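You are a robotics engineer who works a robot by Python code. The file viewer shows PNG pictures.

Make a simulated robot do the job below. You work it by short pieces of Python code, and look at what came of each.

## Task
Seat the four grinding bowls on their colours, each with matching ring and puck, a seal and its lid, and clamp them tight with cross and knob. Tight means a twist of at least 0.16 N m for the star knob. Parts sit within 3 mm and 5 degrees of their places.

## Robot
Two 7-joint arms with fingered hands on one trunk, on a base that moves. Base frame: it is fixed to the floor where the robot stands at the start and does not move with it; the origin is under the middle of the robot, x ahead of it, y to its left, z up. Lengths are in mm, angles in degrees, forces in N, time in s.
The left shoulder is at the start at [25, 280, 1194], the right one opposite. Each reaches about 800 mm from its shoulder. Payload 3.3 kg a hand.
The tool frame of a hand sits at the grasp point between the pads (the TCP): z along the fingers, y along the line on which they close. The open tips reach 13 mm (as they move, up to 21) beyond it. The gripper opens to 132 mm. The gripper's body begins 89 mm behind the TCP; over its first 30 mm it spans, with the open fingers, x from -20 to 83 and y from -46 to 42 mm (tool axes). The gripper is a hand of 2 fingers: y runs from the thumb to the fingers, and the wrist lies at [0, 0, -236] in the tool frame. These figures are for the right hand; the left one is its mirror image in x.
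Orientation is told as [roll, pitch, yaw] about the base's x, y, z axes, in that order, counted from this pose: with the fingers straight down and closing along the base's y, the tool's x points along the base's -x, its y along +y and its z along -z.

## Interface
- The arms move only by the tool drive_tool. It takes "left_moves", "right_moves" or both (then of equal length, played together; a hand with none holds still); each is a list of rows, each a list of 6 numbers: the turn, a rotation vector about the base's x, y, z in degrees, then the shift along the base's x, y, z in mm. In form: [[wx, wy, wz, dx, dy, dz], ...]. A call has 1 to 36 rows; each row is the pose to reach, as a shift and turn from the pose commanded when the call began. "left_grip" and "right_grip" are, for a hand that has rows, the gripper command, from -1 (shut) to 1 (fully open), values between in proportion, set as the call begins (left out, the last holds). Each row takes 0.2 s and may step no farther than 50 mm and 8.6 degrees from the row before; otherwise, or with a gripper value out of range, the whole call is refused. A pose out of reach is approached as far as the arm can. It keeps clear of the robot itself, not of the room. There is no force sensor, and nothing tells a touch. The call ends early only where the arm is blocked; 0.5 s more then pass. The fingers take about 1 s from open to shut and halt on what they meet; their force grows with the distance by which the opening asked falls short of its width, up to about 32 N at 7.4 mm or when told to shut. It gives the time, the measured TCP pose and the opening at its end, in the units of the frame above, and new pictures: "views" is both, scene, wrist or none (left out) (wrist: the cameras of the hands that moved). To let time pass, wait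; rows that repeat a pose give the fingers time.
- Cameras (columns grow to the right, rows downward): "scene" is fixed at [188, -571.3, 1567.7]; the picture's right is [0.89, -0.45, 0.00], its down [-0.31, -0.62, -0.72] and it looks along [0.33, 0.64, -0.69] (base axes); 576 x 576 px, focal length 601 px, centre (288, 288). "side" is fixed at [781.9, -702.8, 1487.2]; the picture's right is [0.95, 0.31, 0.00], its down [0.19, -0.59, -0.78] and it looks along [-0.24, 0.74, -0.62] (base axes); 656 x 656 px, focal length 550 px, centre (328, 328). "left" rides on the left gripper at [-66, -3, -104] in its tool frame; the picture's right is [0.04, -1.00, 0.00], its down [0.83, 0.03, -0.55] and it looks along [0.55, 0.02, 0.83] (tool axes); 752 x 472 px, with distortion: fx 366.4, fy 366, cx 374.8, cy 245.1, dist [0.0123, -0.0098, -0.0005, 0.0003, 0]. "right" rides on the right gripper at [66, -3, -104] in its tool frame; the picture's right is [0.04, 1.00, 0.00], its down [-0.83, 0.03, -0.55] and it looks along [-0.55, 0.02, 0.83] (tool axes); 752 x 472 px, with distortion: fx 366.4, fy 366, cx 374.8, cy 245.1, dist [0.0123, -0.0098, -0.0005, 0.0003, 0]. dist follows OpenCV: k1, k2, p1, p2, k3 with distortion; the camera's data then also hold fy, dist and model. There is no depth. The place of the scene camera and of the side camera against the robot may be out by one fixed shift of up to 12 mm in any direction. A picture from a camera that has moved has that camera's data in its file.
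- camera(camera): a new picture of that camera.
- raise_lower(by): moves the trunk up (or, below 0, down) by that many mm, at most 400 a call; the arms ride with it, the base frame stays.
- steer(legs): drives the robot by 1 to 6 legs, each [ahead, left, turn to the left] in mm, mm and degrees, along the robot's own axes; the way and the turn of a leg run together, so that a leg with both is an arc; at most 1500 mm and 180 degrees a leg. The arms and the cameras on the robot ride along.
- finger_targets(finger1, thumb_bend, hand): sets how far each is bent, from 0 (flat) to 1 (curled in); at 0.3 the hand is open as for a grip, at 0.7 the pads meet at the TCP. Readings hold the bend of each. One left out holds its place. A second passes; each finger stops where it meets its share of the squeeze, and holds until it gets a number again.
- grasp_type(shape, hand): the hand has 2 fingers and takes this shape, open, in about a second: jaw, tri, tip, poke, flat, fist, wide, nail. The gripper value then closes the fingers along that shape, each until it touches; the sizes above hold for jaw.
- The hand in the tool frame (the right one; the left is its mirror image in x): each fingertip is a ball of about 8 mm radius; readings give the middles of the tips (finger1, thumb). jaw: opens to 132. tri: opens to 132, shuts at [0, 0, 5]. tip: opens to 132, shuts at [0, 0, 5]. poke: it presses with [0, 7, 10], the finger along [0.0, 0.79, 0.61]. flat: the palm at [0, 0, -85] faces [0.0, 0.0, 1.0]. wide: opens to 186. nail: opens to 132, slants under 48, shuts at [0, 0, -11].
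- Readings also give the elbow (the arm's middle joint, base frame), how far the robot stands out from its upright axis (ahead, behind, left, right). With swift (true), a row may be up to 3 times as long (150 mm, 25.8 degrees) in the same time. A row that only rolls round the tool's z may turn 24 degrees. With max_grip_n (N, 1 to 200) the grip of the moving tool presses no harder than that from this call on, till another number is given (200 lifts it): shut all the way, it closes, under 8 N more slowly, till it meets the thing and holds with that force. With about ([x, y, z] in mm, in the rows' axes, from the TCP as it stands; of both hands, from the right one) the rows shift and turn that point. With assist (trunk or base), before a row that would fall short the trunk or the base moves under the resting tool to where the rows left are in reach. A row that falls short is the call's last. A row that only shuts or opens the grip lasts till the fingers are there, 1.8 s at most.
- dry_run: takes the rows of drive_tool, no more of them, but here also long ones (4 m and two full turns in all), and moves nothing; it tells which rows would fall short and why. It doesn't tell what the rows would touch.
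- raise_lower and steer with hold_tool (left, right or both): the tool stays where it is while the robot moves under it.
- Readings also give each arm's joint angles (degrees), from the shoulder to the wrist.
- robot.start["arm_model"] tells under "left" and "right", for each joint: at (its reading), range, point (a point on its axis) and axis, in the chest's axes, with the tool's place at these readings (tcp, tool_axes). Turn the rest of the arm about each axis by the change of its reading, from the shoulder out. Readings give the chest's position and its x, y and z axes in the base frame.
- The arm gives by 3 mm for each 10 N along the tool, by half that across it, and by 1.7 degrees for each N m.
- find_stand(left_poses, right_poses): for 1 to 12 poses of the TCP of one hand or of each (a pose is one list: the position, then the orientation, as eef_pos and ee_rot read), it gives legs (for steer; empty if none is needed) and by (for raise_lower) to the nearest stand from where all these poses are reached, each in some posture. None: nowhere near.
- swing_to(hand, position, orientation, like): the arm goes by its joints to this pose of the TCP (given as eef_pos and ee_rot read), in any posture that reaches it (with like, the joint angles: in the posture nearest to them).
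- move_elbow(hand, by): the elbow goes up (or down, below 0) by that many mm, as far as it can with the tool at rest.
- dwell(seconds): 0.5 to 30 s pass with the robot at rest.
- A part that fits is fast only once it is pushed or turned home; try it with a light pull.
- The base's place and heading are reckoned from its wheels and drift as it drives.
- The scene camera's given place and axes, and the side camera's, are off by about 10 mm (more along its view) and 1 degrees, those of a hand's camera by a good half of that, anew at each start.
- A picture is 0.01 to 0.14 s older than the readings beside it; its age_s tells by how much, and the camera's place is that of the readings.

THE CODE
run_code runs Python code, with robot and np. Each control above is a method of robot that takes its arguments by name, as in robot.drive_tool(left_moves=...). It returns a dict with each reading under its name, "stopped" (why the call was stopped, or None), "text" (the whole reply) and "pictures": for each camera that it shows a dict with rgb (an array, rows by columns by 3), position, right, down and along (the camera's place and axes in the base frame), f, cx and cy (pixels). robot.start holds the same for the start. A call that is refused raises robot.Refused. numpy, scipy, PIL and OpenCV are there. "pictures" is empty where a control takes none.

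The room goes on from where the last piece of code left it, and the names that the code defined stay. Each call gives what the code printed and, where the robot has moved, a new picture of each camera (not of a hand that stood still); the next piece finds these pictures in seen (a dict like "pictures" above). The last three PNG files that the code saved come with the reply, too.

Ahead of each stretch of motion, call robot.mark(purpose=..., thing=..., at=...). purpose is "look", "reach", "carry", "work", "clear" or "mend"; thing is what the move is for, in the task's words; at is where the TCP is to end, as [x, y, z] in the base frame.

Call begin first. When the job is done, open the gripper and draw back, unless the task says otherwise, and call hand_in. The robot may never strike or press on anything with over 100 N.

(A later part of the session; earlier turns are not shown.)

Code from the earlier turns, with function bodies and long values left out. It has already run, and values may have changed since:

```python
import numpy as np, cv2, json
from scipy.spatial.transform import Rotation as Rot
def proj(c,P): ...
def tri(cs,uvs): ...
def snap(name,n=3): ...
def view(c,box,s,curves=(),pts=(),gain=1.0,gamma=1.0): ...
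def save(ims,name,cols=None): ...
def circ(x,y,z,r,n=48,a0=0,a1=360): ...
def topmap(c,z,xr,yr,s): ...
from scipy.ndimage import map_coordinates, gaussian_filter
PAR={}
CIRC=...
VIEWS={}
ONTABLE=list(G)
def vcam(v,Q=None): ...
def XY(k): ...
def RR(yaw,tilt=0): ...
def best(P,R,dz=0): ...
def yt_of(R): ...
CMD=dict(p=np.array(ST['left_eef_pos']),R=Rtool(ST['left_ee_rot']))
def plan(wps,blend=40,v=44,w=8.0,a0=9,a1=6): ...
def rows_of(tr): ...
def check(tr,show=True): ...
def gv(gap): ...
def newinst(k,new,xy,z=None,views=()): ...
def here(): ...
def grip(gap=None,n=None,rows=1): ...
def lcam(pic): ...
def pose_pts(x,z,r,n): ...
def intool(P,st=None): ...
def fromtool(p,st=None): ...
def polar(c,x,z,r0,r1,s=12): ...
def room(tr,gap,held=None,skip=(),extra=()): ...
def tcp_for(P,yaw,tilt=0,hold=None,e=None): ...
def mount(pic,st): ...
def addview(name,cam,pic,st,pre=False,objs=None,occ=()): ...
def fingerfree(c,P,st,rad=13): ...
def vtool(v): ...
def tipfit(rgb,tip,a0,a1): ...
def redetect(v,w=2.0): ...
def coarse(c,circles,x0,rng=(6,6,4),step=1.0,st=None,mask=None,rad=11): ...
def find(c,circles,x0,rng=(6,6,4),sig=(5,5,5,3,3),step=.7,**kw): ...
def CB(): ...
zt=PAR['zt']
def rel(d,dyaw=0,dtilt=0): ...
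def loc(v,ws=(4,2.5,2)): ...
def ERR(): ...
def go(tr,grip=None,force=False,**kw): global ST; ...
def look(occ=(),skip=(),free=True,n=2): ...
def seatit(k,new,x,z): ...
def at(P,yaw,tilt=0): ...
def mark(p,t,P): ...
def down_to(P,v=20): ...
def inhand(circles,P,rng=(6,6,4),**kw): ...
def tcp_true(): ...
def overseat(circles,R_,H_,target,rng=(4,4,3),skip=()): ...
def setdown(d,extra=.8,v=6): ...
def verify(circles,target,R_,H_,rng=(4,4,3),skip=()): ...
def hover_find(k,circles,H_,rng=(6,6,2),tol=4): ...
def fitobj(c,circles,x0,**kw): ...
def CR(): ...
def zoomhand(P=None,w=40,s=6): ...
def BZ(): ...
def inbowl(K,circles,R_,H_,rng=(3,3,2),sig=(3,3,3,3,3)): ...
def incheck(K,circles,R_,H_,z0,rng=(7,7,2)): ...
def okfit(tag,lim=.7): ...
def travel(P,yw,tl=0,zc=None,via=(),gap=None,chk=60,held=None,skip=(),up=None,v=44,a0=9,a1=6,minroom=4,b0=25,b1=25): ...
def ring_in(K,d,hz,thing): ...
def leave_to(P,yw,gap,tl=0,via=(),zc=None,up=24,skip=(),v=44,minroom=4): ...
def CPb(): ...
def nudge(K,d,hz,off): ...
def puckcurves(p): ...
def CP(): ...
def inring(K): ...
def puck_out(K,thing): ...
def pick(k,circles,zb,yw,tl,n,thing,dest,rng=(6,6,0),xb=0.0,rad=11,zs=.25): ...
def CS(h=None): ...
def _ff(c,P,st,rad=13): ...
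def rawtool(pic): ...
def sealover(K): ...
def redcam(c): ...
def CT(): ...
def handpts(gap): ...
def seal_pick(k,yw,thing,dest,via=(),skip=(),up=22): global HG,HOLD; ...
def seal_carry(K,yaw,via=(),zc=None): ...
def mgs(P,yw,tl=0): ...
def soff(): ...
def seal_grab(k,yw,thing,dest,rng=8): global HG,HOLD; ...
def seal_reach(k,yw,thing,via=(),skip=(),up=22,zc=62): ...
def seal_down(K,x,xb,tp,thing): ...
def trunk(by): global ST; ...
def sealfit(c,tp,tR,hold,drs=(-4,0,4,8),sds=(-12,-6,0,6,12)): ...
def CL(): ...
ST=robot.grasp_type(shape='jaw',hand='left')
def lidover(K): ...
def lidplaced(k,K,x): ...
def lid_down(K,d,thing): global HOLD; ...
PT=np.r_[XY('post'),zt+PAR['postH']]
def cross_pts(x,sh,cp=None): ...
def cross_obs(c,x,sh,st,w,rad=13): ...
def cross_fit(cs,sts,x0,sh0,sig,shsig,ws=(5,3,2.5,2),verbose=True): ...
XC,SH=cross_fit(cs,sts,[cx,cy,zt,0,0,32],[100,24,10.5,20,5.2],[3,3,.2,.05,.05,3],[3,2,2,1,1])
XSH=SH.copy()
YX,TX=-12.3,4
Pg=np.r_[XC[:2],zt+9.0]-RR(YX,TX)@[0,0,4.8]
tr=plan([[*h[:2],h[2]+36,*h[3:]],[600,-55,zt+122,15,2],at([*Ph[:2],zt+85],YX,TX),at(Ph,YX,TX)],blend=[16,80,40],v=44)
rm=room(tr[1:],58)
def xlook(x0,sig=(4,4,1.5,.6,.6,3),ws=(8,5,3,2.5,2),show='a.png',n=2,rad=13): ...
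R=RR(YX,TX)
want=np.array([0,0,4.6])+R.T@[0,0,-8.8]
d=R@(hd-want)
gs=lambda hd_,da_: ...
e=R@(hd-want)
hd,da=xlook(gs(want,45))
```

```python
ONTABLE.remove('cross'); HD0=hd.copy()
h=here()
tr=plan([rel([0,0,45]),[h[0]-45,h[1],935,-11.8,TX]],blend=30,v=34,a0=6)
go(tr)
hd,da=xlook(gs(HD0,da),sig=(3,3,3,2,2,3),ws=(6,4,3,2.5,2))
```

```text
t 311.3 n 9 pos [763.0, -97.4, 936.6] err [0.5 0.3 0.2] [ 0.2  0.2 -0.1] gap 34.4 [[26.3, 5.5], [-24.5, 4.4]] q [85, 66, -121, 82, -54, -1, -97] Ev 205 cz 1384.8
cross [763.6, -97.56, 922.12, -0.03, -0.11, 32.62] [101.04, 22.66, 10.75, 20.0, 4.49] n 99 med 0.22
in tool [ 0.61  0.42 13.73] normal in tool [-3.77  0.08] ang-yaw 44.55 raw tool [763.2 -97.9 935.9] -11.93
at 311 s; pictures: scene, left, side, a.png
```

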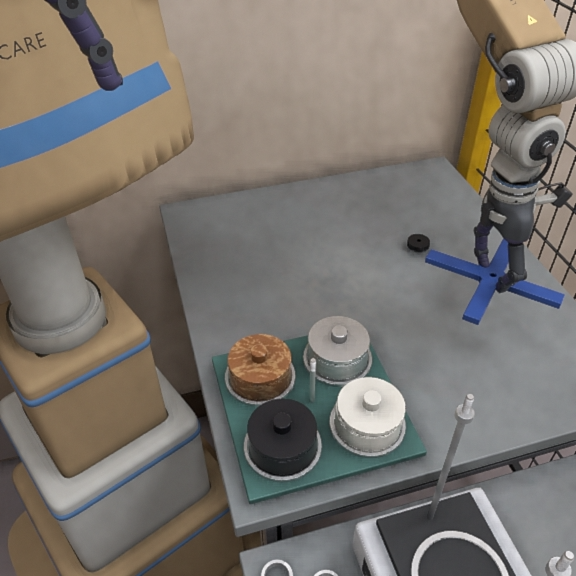

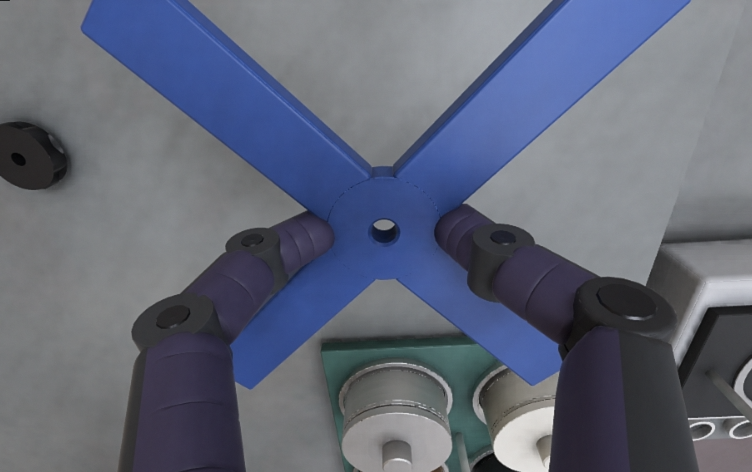

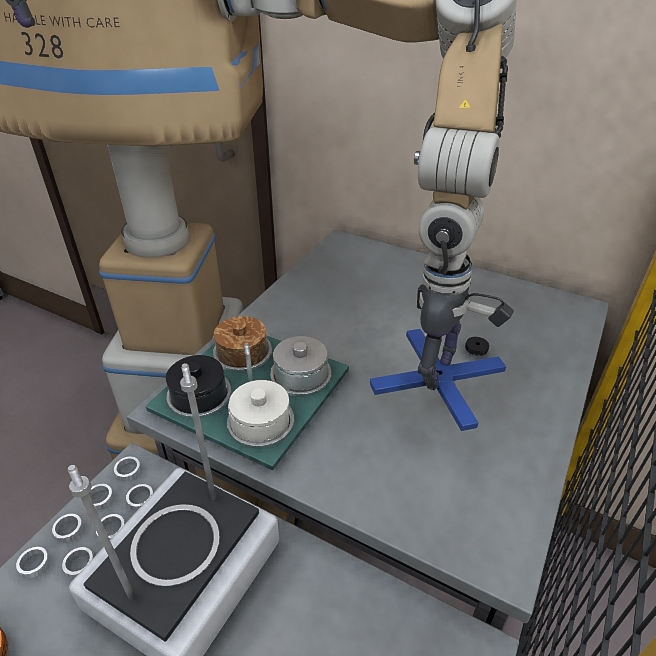

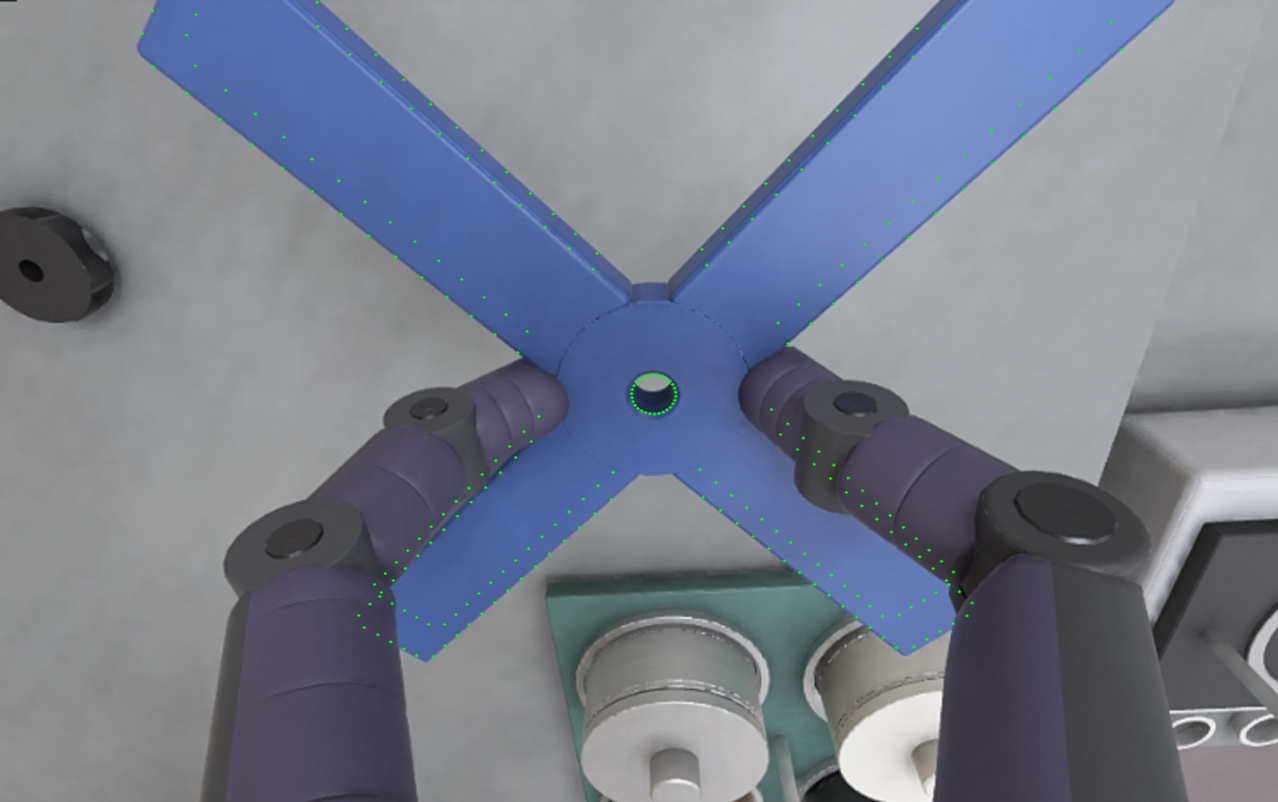

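```python
HOLD=hd.copy(); YP=-10.0
Ph=tcp_for([*PT[:2],920.5],YP,TX); print(np.round(Ph,1))
tr=plan([[640,-100,946,-11,TX],[Ph[0]+10,Ph[1],946,YP,TX],Ph],blend=[60,14],v=40,a0=7,a1=5)
print(tr.round(0)[-6:])
go(tr)
def xocc(x):
    o=[]
    for k in range(4):
        a=np.radians(x[5]+90*k)
        for t in np.arange(20,100,10): o.append((x[:2]+t*np.array([np.cos(a),np.sin(a)]),x[2],x[2]+11,13))
    return o+[(x[:2],x[2],x[2]+11,21)]
hd,da=xlook(gs(HOLD,da),sig=(3,3,3,2,2,3),ws=(6,4,3,2.5,2),show=None)
v,c=look(occ=xocc(xlook.x)); tp,tR=vtool(v)
x,_=cross_fit([c],[ST],[*(tp+tR@hd),0,0,34.5],XSH,(3,3,3,2,2,3),[.01]*5,ws=(4,3,2.5,2))
post=np.r_[circ(*PT[:2],PT[2]-1,4,16),circ(*PT[:2],870,4,16),circ(*PT[:2],BZ(),4,16)]
save(view(c,(0,0,752,472),1.7,[cross_pts(x,XSH)[0],(post,(255,0,0))],gamma=.8),'a.png')
u=proj(c,x[:3])[0]; save(view(c,(u[0]-70,u[1]-130,u[0]+70,u[1]+50),6,[(post,(255,0,0))],gamma=.7),'b.png')
```

```text
[ 458.4 -102.   932.9  -10.     4. ]
[[ 524. -101.  946.  -10.    4.]
 [ 500. -102.  946.  -10.    4.]
 [ 481. -102.  946.  -10.    4.]
 [ 468. -102.  942.  -10.    4.]
 [ 461. -102.  936.  -10.    4.]
 [ 458. -102.  933.  -10.    4.]]
t 314.6 n 14 pos [454.8, -101.3, 933.9] err [-1.4 -0.8 -0.3] [0.2 0.1 0. ] gap 34.4 [[26.3, 5.5], [-24.5, 4.4]] q [78, 30, -113, 117, -72, -25, -26] Ev 44 cz 1384.7
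cross [456.62, -100.64, 920.81, 0.19, 0.22, 34.44] [101.04, 22.66, 10.75, 20.0, 4.49] n 94 med 0.31
in tool [ 0.6   0.49 13.77] normal in tool [-4.2  -0.03] ang-yaw 44.55 raw tool [ 456.2 -101.1  934.6] -10.11
L87 (119, 0.5) tool [ 456.1 -100.7  933.9] vs cmd [-2.3  1.3  1. ] vs read [ 1.3  0.6 -0. ]
cross [456.58, -100.31, 920.09, 0.18, 0.17, 34.54] [101.04, 22.66, 10.75, 20.0, 4.49] n 93 med 0.31
at 315 s; pictures: scene, left, side, a.png, b.png
```

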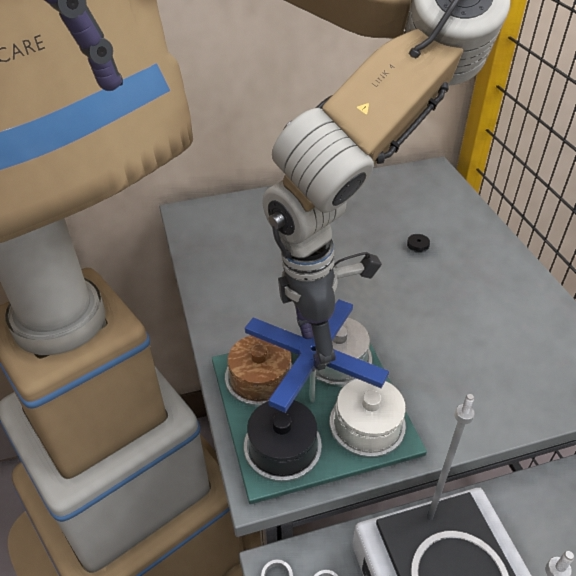

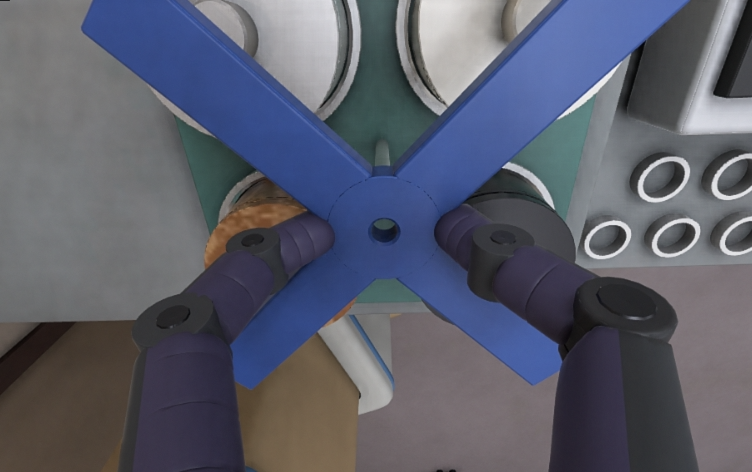

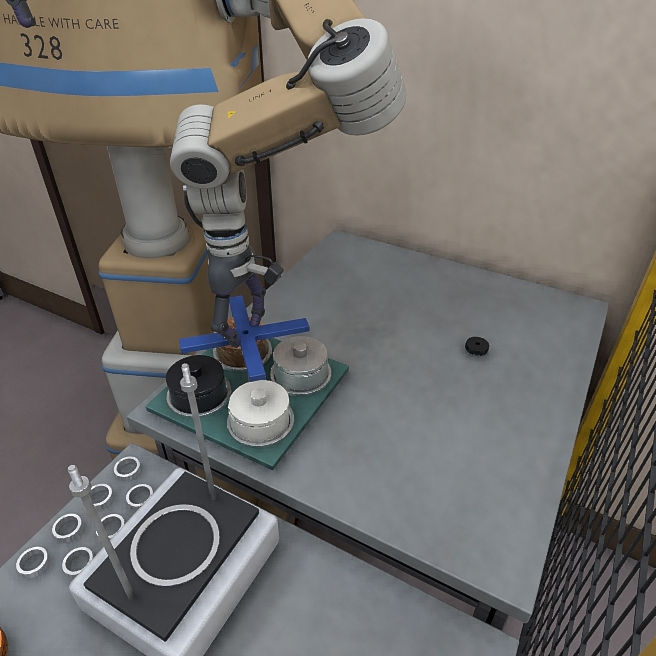

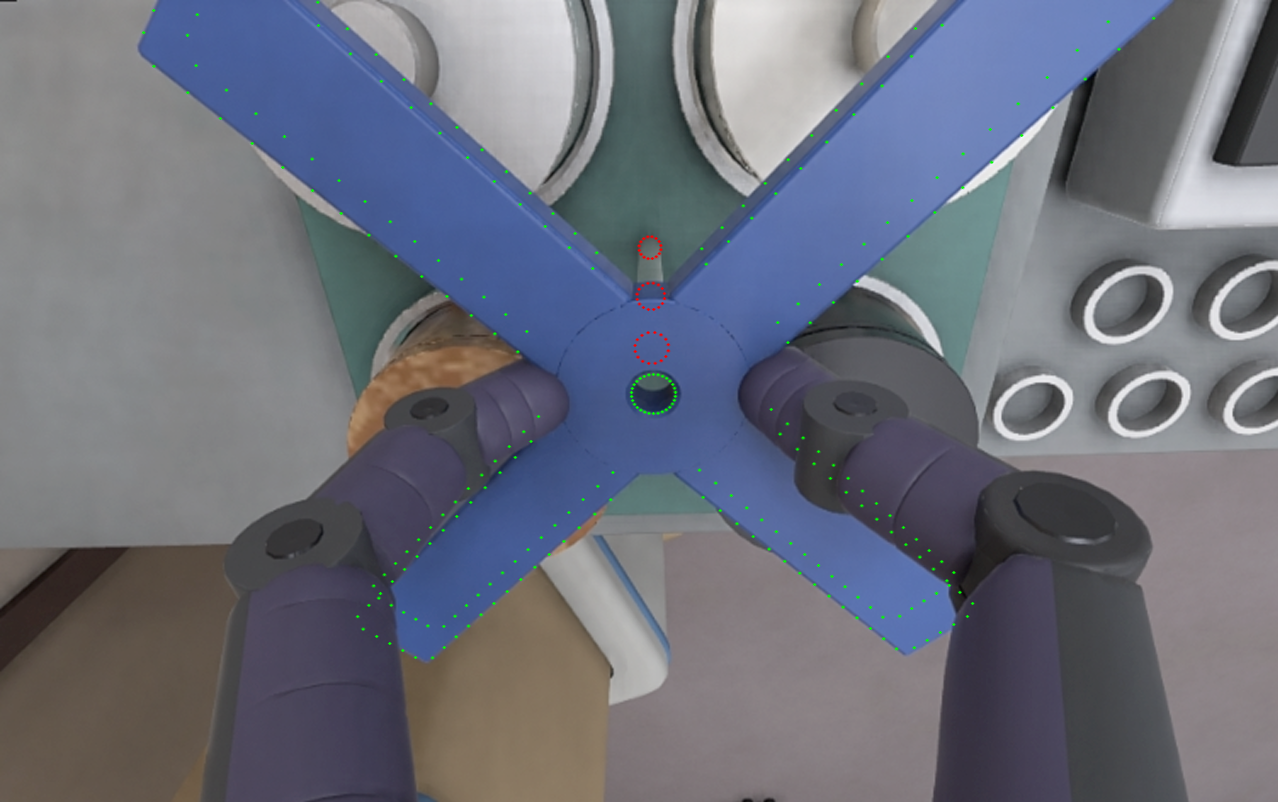

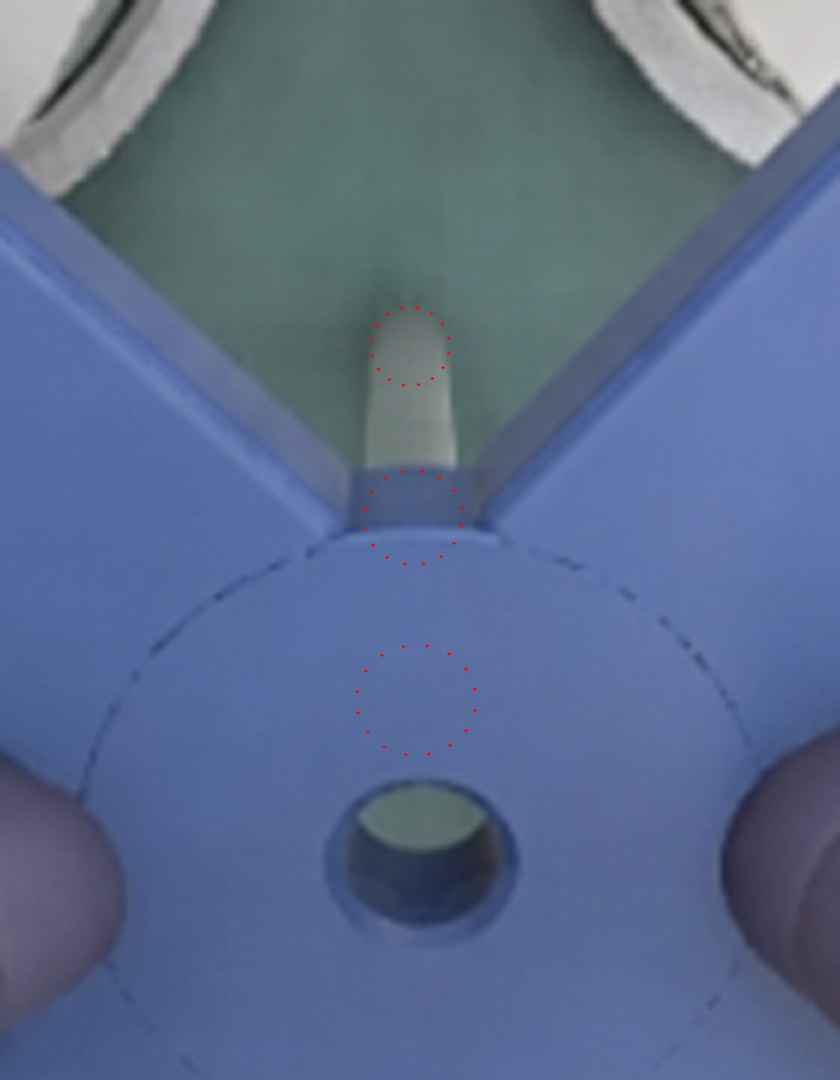

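```python
go(plan([rel([0.05,.15,-16.5])],v=7,a0=3,a1=2))
def xcheck():
    global hd,da,x,c,v,tp,tR
    hd,da=xlook(gs(hd,da),sig=(3,3,3,2,2,3),ws=(6,4,3,2.5,2),show=None)
    v,c=look(occ=xocc(xlook.x),free=False); tp,tR=vtool(v)
    x,_=cross_fit([c],[ST],[*(tp+tR@hd),0,0,34.5],XSH,(3,3,3,2,2,3),[.01]*5,ws=(4,3,2.5,2))
    post=np.r_[circ(*PT[:2],PT[2],3,16),circ(*PT[:2],BZ(),4,16)]
    u=proj(c,x[:3])[0]; save(view(c,(u[0]-70,u[1]-110,u[0]+70,u[1]+50),6,[(post,(255,0,0))],gamma=.7),'b.png')
xcheck()
```

```text
t 315.6 n 4 pos [456.2, -102.0, 918.2] err [-0.  -1.7  0.6] [0.2 0.1 0. ] gap 34.4 [[26.3, 5.5], [-24.5, 4.4]] q [76, 30, -115, 115, -69, -26, -28] Ev 42 cz 1382.8
cross [456.61, -100.7, 904.62, 0.13, 0.03, 34.63] [101.04, 22.66, 10.75, 20.0, 4.49] n 93 med 0.27
in tool [ 0.51  0.37 13.96] normal in tool [-3.92  0.01] ang-yaw 44.65 raw tool [ 456.1 -101.   918.6] -10.02
L88 (157, 0.3) tool [ 456.3 -101.   917.5] vs cmd [-2.2  0.9  1.1] vs read [ 0.1  1.  -0.7]
cross [456.74, -100.71, 903.57, 0.11, 0.07, 34.63] [101.04, 22.66, 10.75, 20.0, 4.49] n 94 med 0.29
at 316 s; pictures: scene, left, side, b.png
```

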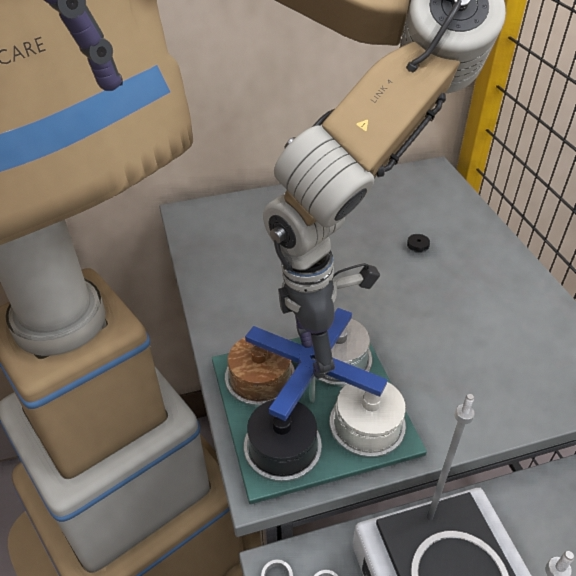

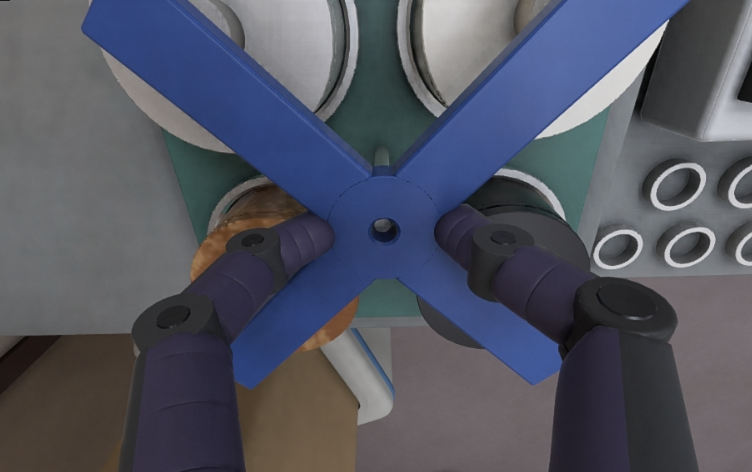

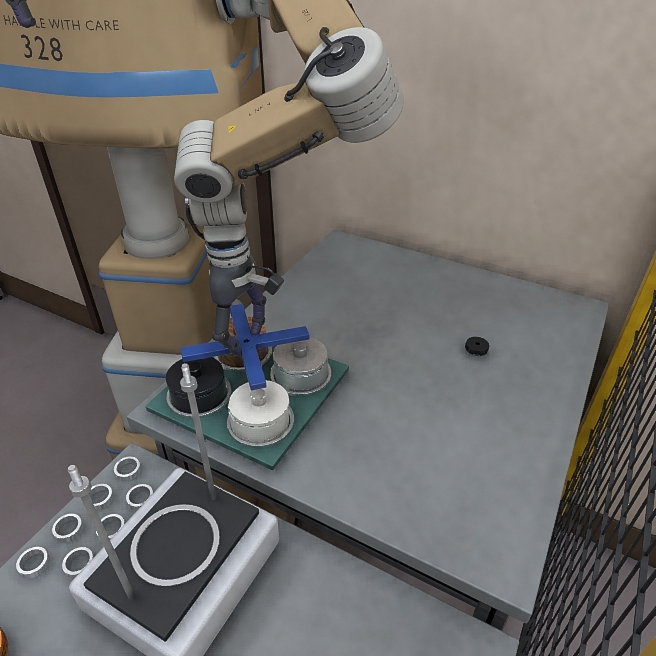

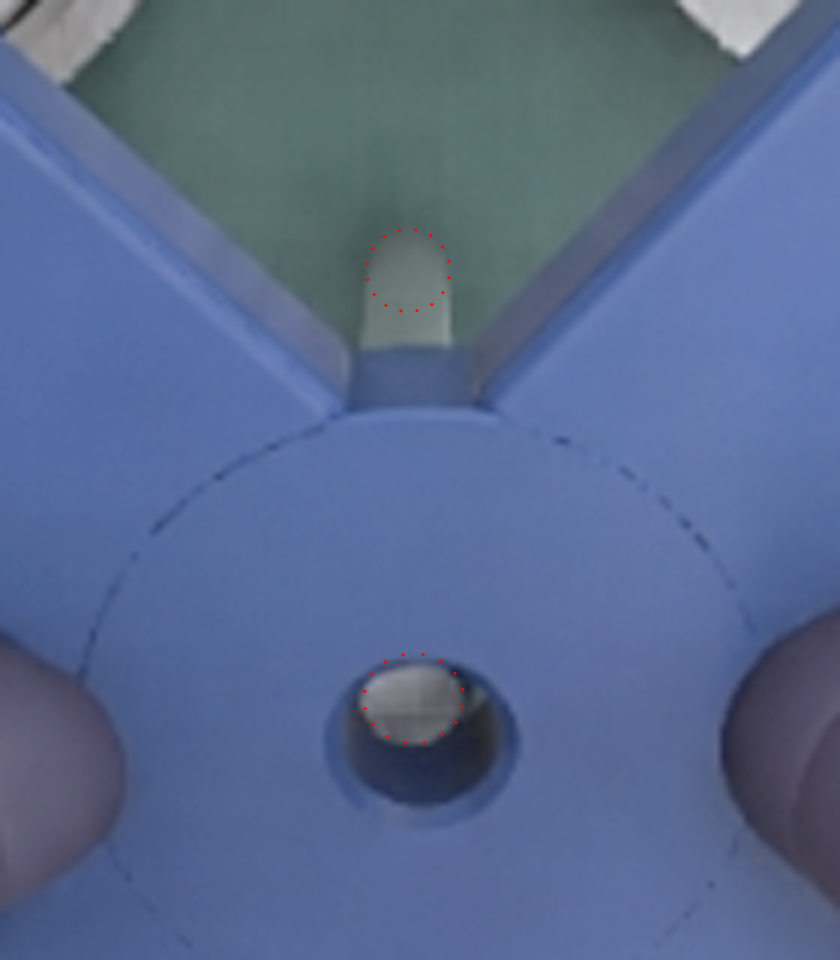

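```python
go(plan([rel([-.1,.6,-6]),rel([-.1,.7,-23.3])],blend=3,v=8,a0=3,a1=2))
xcheck()
```

```text
t 317.0 n 5 pos [456.1, -100.4, 894.7] err [-0.  -0.8  0.4] [0.2 0.1 0. ] gap 35.2 [[25.0, 5.0], [-24.5, 4.4]] q [73, 29, -116, 110, -66, -28, -32] Ev 47 cz 1382.9
cross [458.21, -98.81, 883.5, 0.47, -0.46, 34.58] [101.04, 22.65, 10.75, 20.0, 4.49] n 95 med 0.29
in tool [ 0.45  0.41 13.3 ] normal in tool [-3.58 -0.46] ang-yaw 44.68 raw tool [457.7 -99.2 896.8] -10.1
L89 (165, 0.29) tool [456.  -99.6 895.2] vs cmd [-2.3  1.6  2.2] vs read [-0.1  0.8  0.5]
cross [456.57, -99.28, 881.93, 0.46, -0.37, 34.6] [101.04, 22.65, 10.75, 20.0, 4.49] n 96 med 0.26
at 317 s; pictures: scene, left, side, b.png
```

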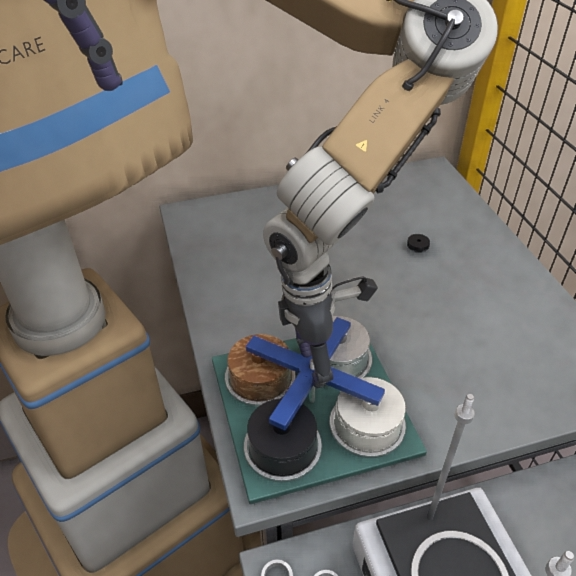

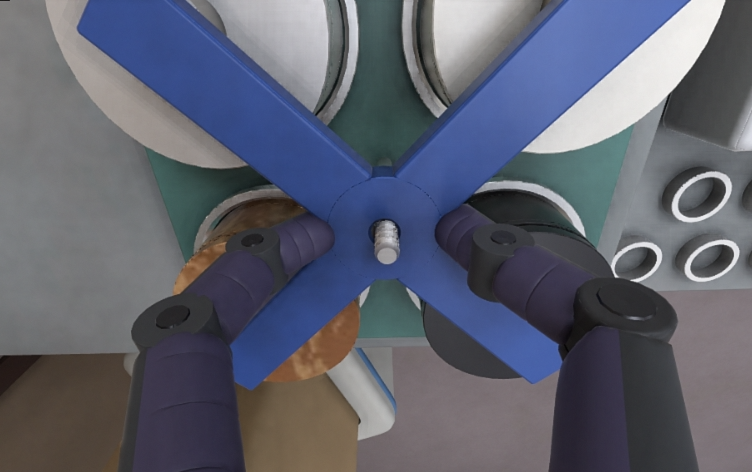

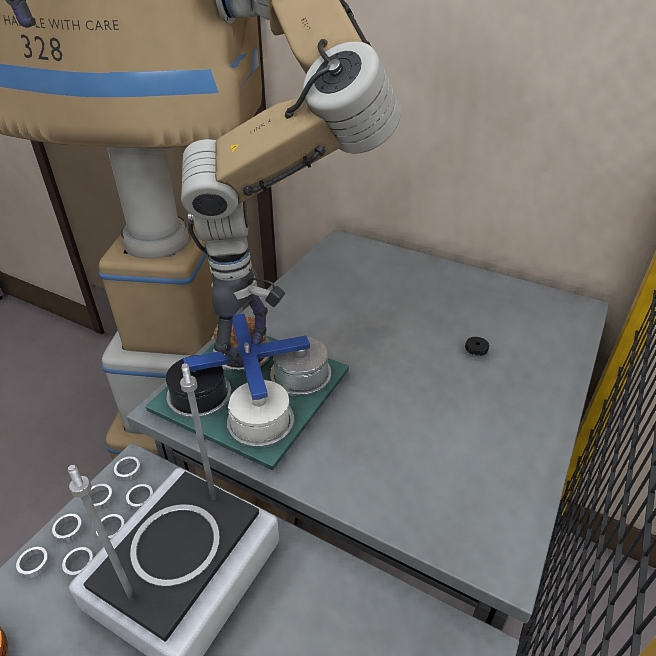

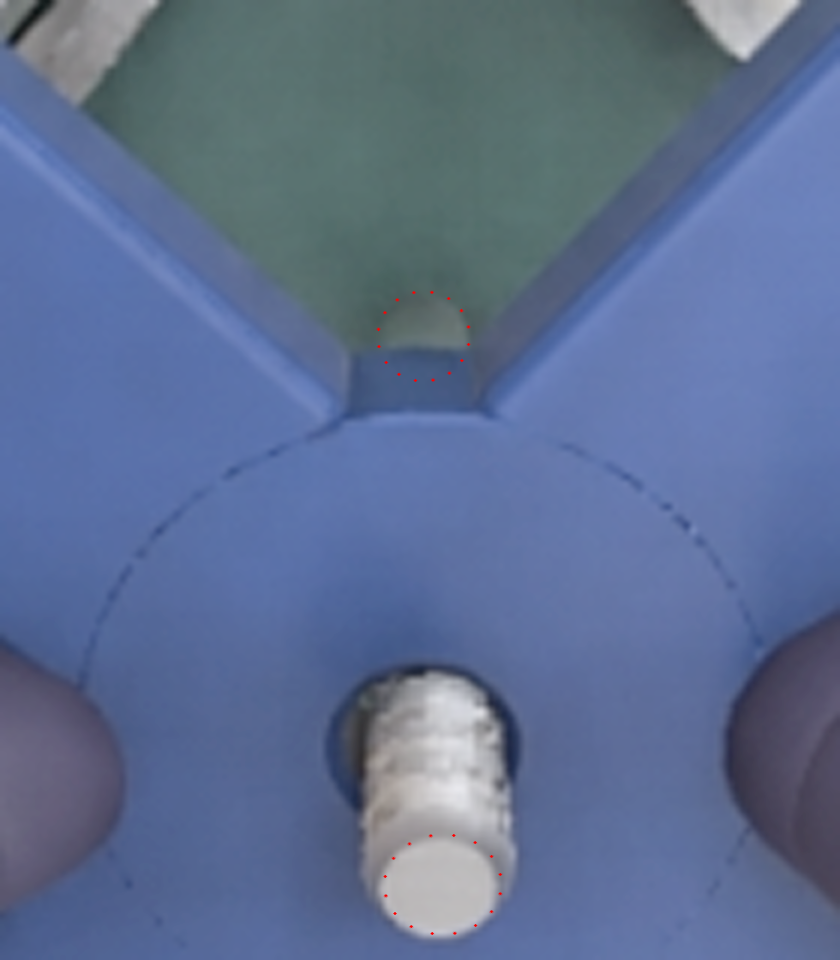

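```python
mark('clear','cross',here()[:3]+[0,0,35])
grip(gap=56)
xcheck(); XFIN=x.copy()
# knob model from earlier close views
kn=['L38','L37','L45','L51','L9','L27']
for n in kn:
    c_=vcam(VIEWS[n]); ims=[]
print(CIRC.get('knob'),[ (k,round(PAR[k],2)) for k in PAR if 'knob' in k])
```

```text
t 318.1 n 1 pos [455.2, -99.6, 893.7] err [-0.9  0.  -0.6] [0.1 0.1 0. ] gap 56.1 [[36.1, 5.1], [-36.4, 4.3]] q [73, 29, -116, 110, -65, -28, -32] Ev 47 cz 1382.8
cross [457.44, -99.22, 882.14, 0.47, -0.37, 34.63] [101.04, 22.65, 10.75, 20.0, 4.49] n 103 med 0.28
in tool [ 0.29 -0.17 12.01] normal in tool [-3.61 -0.47] ang-yaw 44.66 raw tool [456.9 -99.  894.1] -10.03
L90 (157, 0.3) tool [456.1 -99.  893.9] vs cmd [-2.3  2.2  0.8] vs read [0.9 0.6 0.2]
cross [456.57, -99.27, 881.91, 0.43, -0.34, 34.62] [101.04, 22.66, 10.75, 20.0, 4.49] n 108 med 0.26
None [('knob.x', np.float64(811.88)), ('knob.y', np.float64(129.69))]
at 318 s; pictures: scene, left, side, b.png
```

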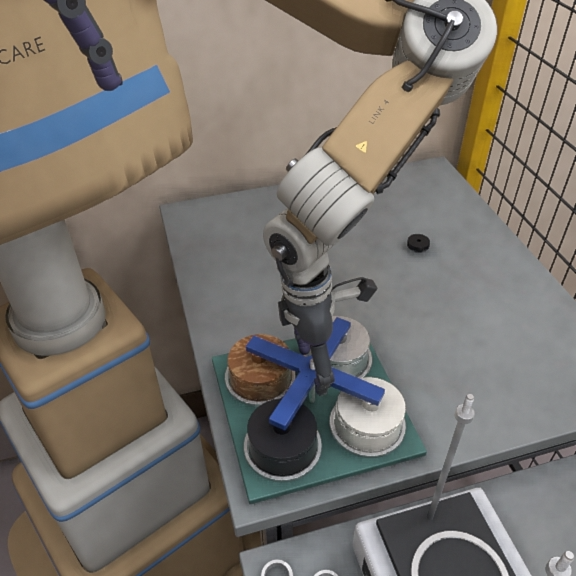

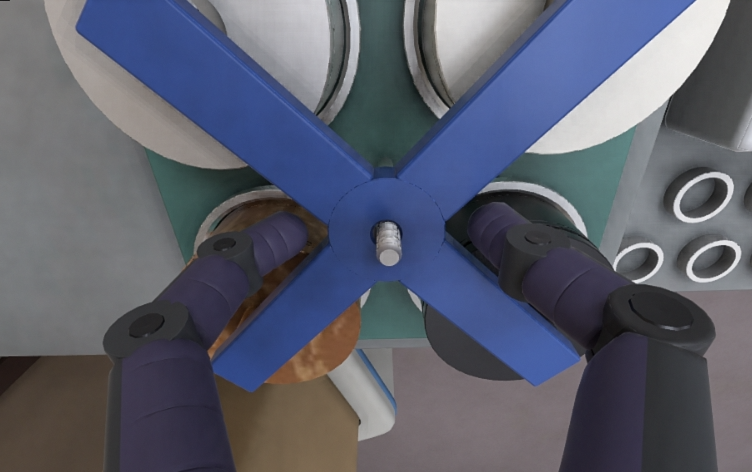

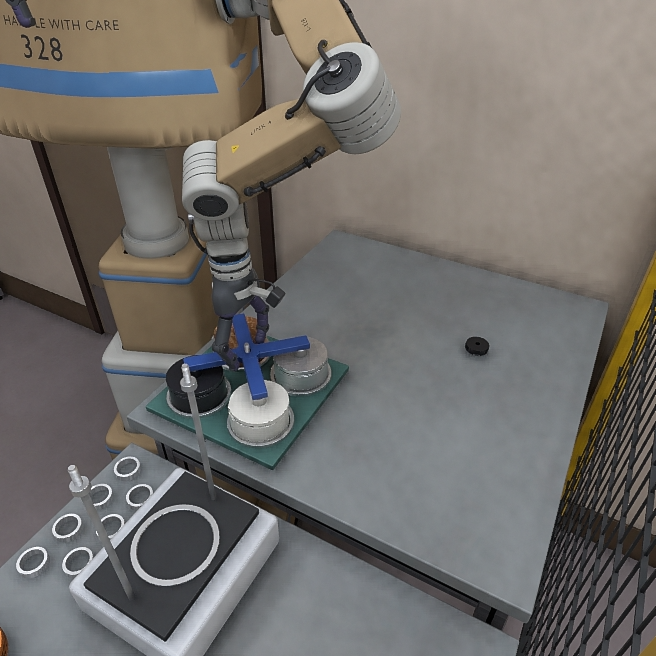

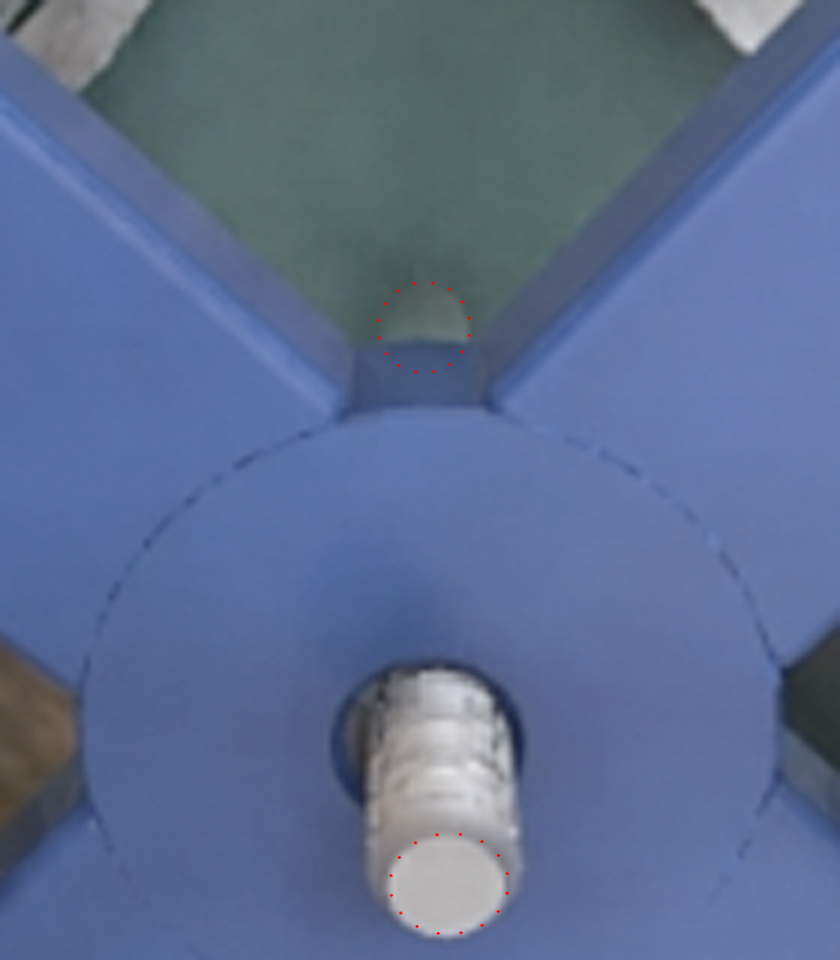

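```python
kn=['L38','L37','L45','L51','L9']
kc=[vcam(VIEWS[n]) for n in kn]
# hole centres by dark blob
uvs=[]
for c_ in kc:
    u=proj(c_,[*XY('knob'),zt+16])[0]; g=gaussian_filter(c_['rgb'].astype(float).mean(2),.7); yy,xx=np.mgrid[:g.shape[0],:g.shape[1]]
    m=(np.hypot(xx-u[0],yy-u[1])<24); lo=g[m].min(); hi=np.median(g[m]); from scipy.ndimage import label
    lb,_=label(m&(g<(lo+hi)/2+2)); i=np.unravel_index(np.argmin(np.where(m,g,999)),g.shape); b=lb==lb[i]; uvs.append([xx[b].mean(),yy[b].mean()])
KT=tri(kc,[np.array([u]) for u in uvs]); print('top centre',KT.round(2),'H',KT[2]-zt,[ (proj(c_,KT)[0]-u).round(1).tolist() for c_,u in zip(kc,uvs)])
ims=[np.clip((topmap(c_,KT[2],(KT[0]-30,KT[0]+30),(KT[1]-30,KT[1]+30),7)/255.)**.5*255,0,255).astype(np.uint8) for c_ in kc]
for im in ims:
    for r in (4,20): 
        for a in np.radians(np.arange(0,360,10)): cv2.circle(im,(int(210+7*r*np.cos(a)),int(210+7*r*np.sin(a))),1,(0,255,0),-1)
save(ims,'a.png',3)
```

```text
top centre [812.43 130.05 817.95] H 16.06956123742566 [[-1.4, -0.9], [-0.3, -2.0], [0.4, 0.3], [-1.6, 2.0], [0.7, -0.4]]
at 318 s; pictures: a.png
```

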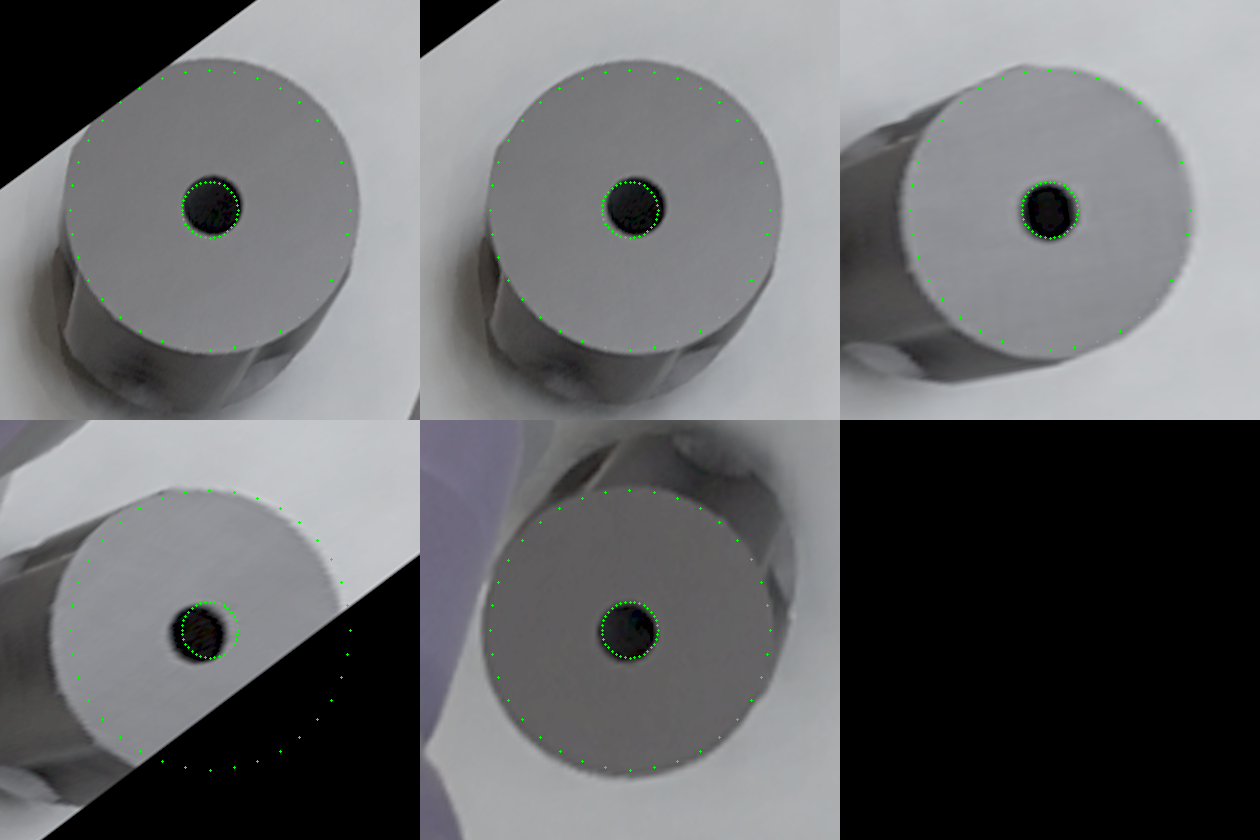

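```python
def unwrap(c,xy,z0,z1,r,s=8):
    a=np.radians(np.arange(0,360,.28)); zz=np.arange(z1,z0,-1/s); A,Z=np.meshgrid(a,zz)
    P=np.c_[xy[0]+r*np.cos(A).ravel(),xy[1]+r*np.sin(A).ravel(),Z.ravel()]; uv=proj(c,P).astype(np.float32)
    im=cv2.remap(c['rgb'],uv[:,0].reshape(A.shape),uv[:,1].reshape(A.shape),cv2.INTER_CUBIC)
    vd=c['p']-P; vis=((vd[:,0]*np.cos(A).ravel()+vd[:,1]*np.sin(A).ravel())>0).reshape(A.shape)
    im=np.clip((im/255.)**.5*255*1.4,0,255).astype(np.uint8); im[~vis]=0
    for d in range(0,360,30): cv2.putText(im,str(d),(int(d/.28),12),0,.4,(0,255,0)); cv2.line(im,(int(d/.28),0),(int(d/.28),18),(0,255,0))
    return im
KC=[(16,21,0),(16,4.25,0)]
ims=[]
for n,c_ in zip(kn+['L27'],kc+[vcam(VIEWS['L27'])]):
    x_=find(c_,KC,[*KT[:2],zt,0,0],rng=(2,2,0),step=.4,sig=(3,3,.1,.1,.1),st=VIEWS[n]['st']) if n!='L27' else KT
    ims.append(unwrap(c_,x_[:2],zt-2,zt+18,21))
save(ims,'a.png',1)
```

```text
fit [813.1, 129.7, 801.9, -0.0, -0.0] n 84 med 0.21
fit [813.0, 129.3, 801.9, -0.0, -0.0] n 95 med 0.11
fit [812.2, 130.3, 801.9, 0.0, 0.0] n 97 med 0.15
fit [811.9, 131.7, 801.9, 0.0, 0.0] n 75 med 0.13
fit [812.1, 130.6, 801.9, 0.0, -0.0] n 41 med 0.09
at 318 s; pictures: a.png
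```

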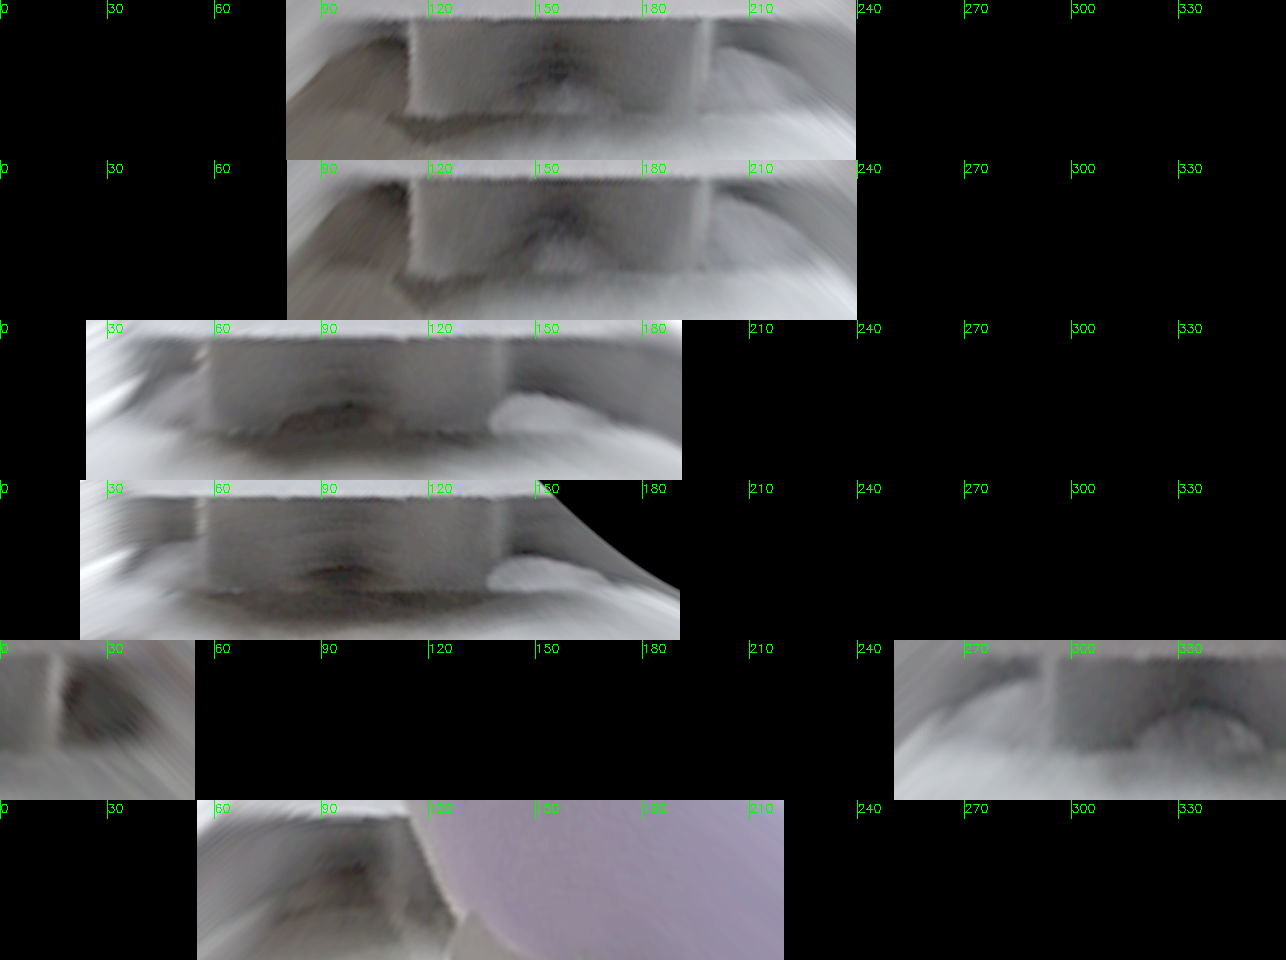

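```python
PAR['knob.x'],PAR['knob.y']=812.4,130.1
YK=66.0; ZB=11.3
Pg=np.r_[XY('knob'),zt+ZB+4.7]; Ph=Pg+[0,0,30]
h=here()
tr=plan([[*h[:2],h[2]+48,*h[3:]],[600,-10,940,22,2],at([*Ph[:2],zt+95],YK,0),at(Ph,YK,0)],blend=[14,80,45],v=44)
xcyl=[('cross',xy,893,r) for xy,_,_,r in xocc(XFIN)]
rm=room(tr[1:],58,extra=xcyl); print(len(tr),rm); print(tr.round(0)[:6]); assert min(rm.values())>=6
mark('reach','star knob',Pg)
go(tr,grip=gv(59))
KC=[(16,21,0),(16,4.25,0)]
def klook(P,rng=(5,5,3),sig=(4,4,2,.5,.5),show='a.png',w=110):
    hd=inhand(KC,np.array(P,float),rng=rng,step=.5,sig=sig,rad=11); c=inhand.c; u=proj(c,inhand.x[:3]+[0,0,12])[0]
    if show: save(view(c,(u[0]-w*1.4,u[1]-w,u[0]+w*1.4,u[1]+w),4,fitobj.curves,gamma=.55),show)
    return hd
hk=klook([0,0,ZB+4.7+30])
```

```text
17 {'cross': 4, 'knob': 19, 'post': 22, 'lid_A': 28}
[[ 458. -101.  900.  -10.    4.]
 [ 458. -101.  918.  -10.    4.]
 [ 466.  -97.  940.   -8.    4.]
 [ 494.  -78.  941.   -2.    3.]
 [ 529.  -56.  941.    6.    3.]
 [ 564.  -33.  940.   14.    3.]]
Traceback (most recent call last):
  File "code100", line 7, in <module>
    rm=room(tr[1:],58,extra=xcyl); print(len(tr),rm); print(tr.round(0)[:6]); assert min(rm.values())>=6
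                                                                                     ^^^^^^^^^^^^^^^^^^^
AssertionError
at 318 s; pictures: none, as the robot has not moved
```

```python
mark('reach','star knob',Pg)
go(tr,grip=gv(59))
def klook(P,rng=(5,5,3),sig=(4,4,2,.5,.5),show='a.png',w=110):
    hd=inhand(KC,np.array(P,float),rng=rng,step=.5,sig=sig,rad=11); c=inhand.c; u=proj(c,inhand.x[:3]+[0,0,12])[0]
    if show: save(view(c,(u[0]-w*1.4,u[1]-w,u[0]+w*1.4,u[1]+w),4,fitobj.curves,gamma=.55),show)
    return hd
hk=klook([0,0,ZB+4.7+30])
```

```text
t 322.5 n 17 pos [810.9, 130.9, 849.1] err [-1.5  0.8  1.2] [-0.1  0.  -0.3] gap 59.4 [[36.9, 4.7], [-37.9, 3.9]] q [56, 84, -128, 77, -18, 9, -35] Ev 311 cz 1383.0
fit [812.3, 132.0, 801.9, -0.0, 0.0] n 97 med 0.08
hold [ 0.16 -1.34 47.29]
at 323 s; pictures: scene, left, side, a.png
```

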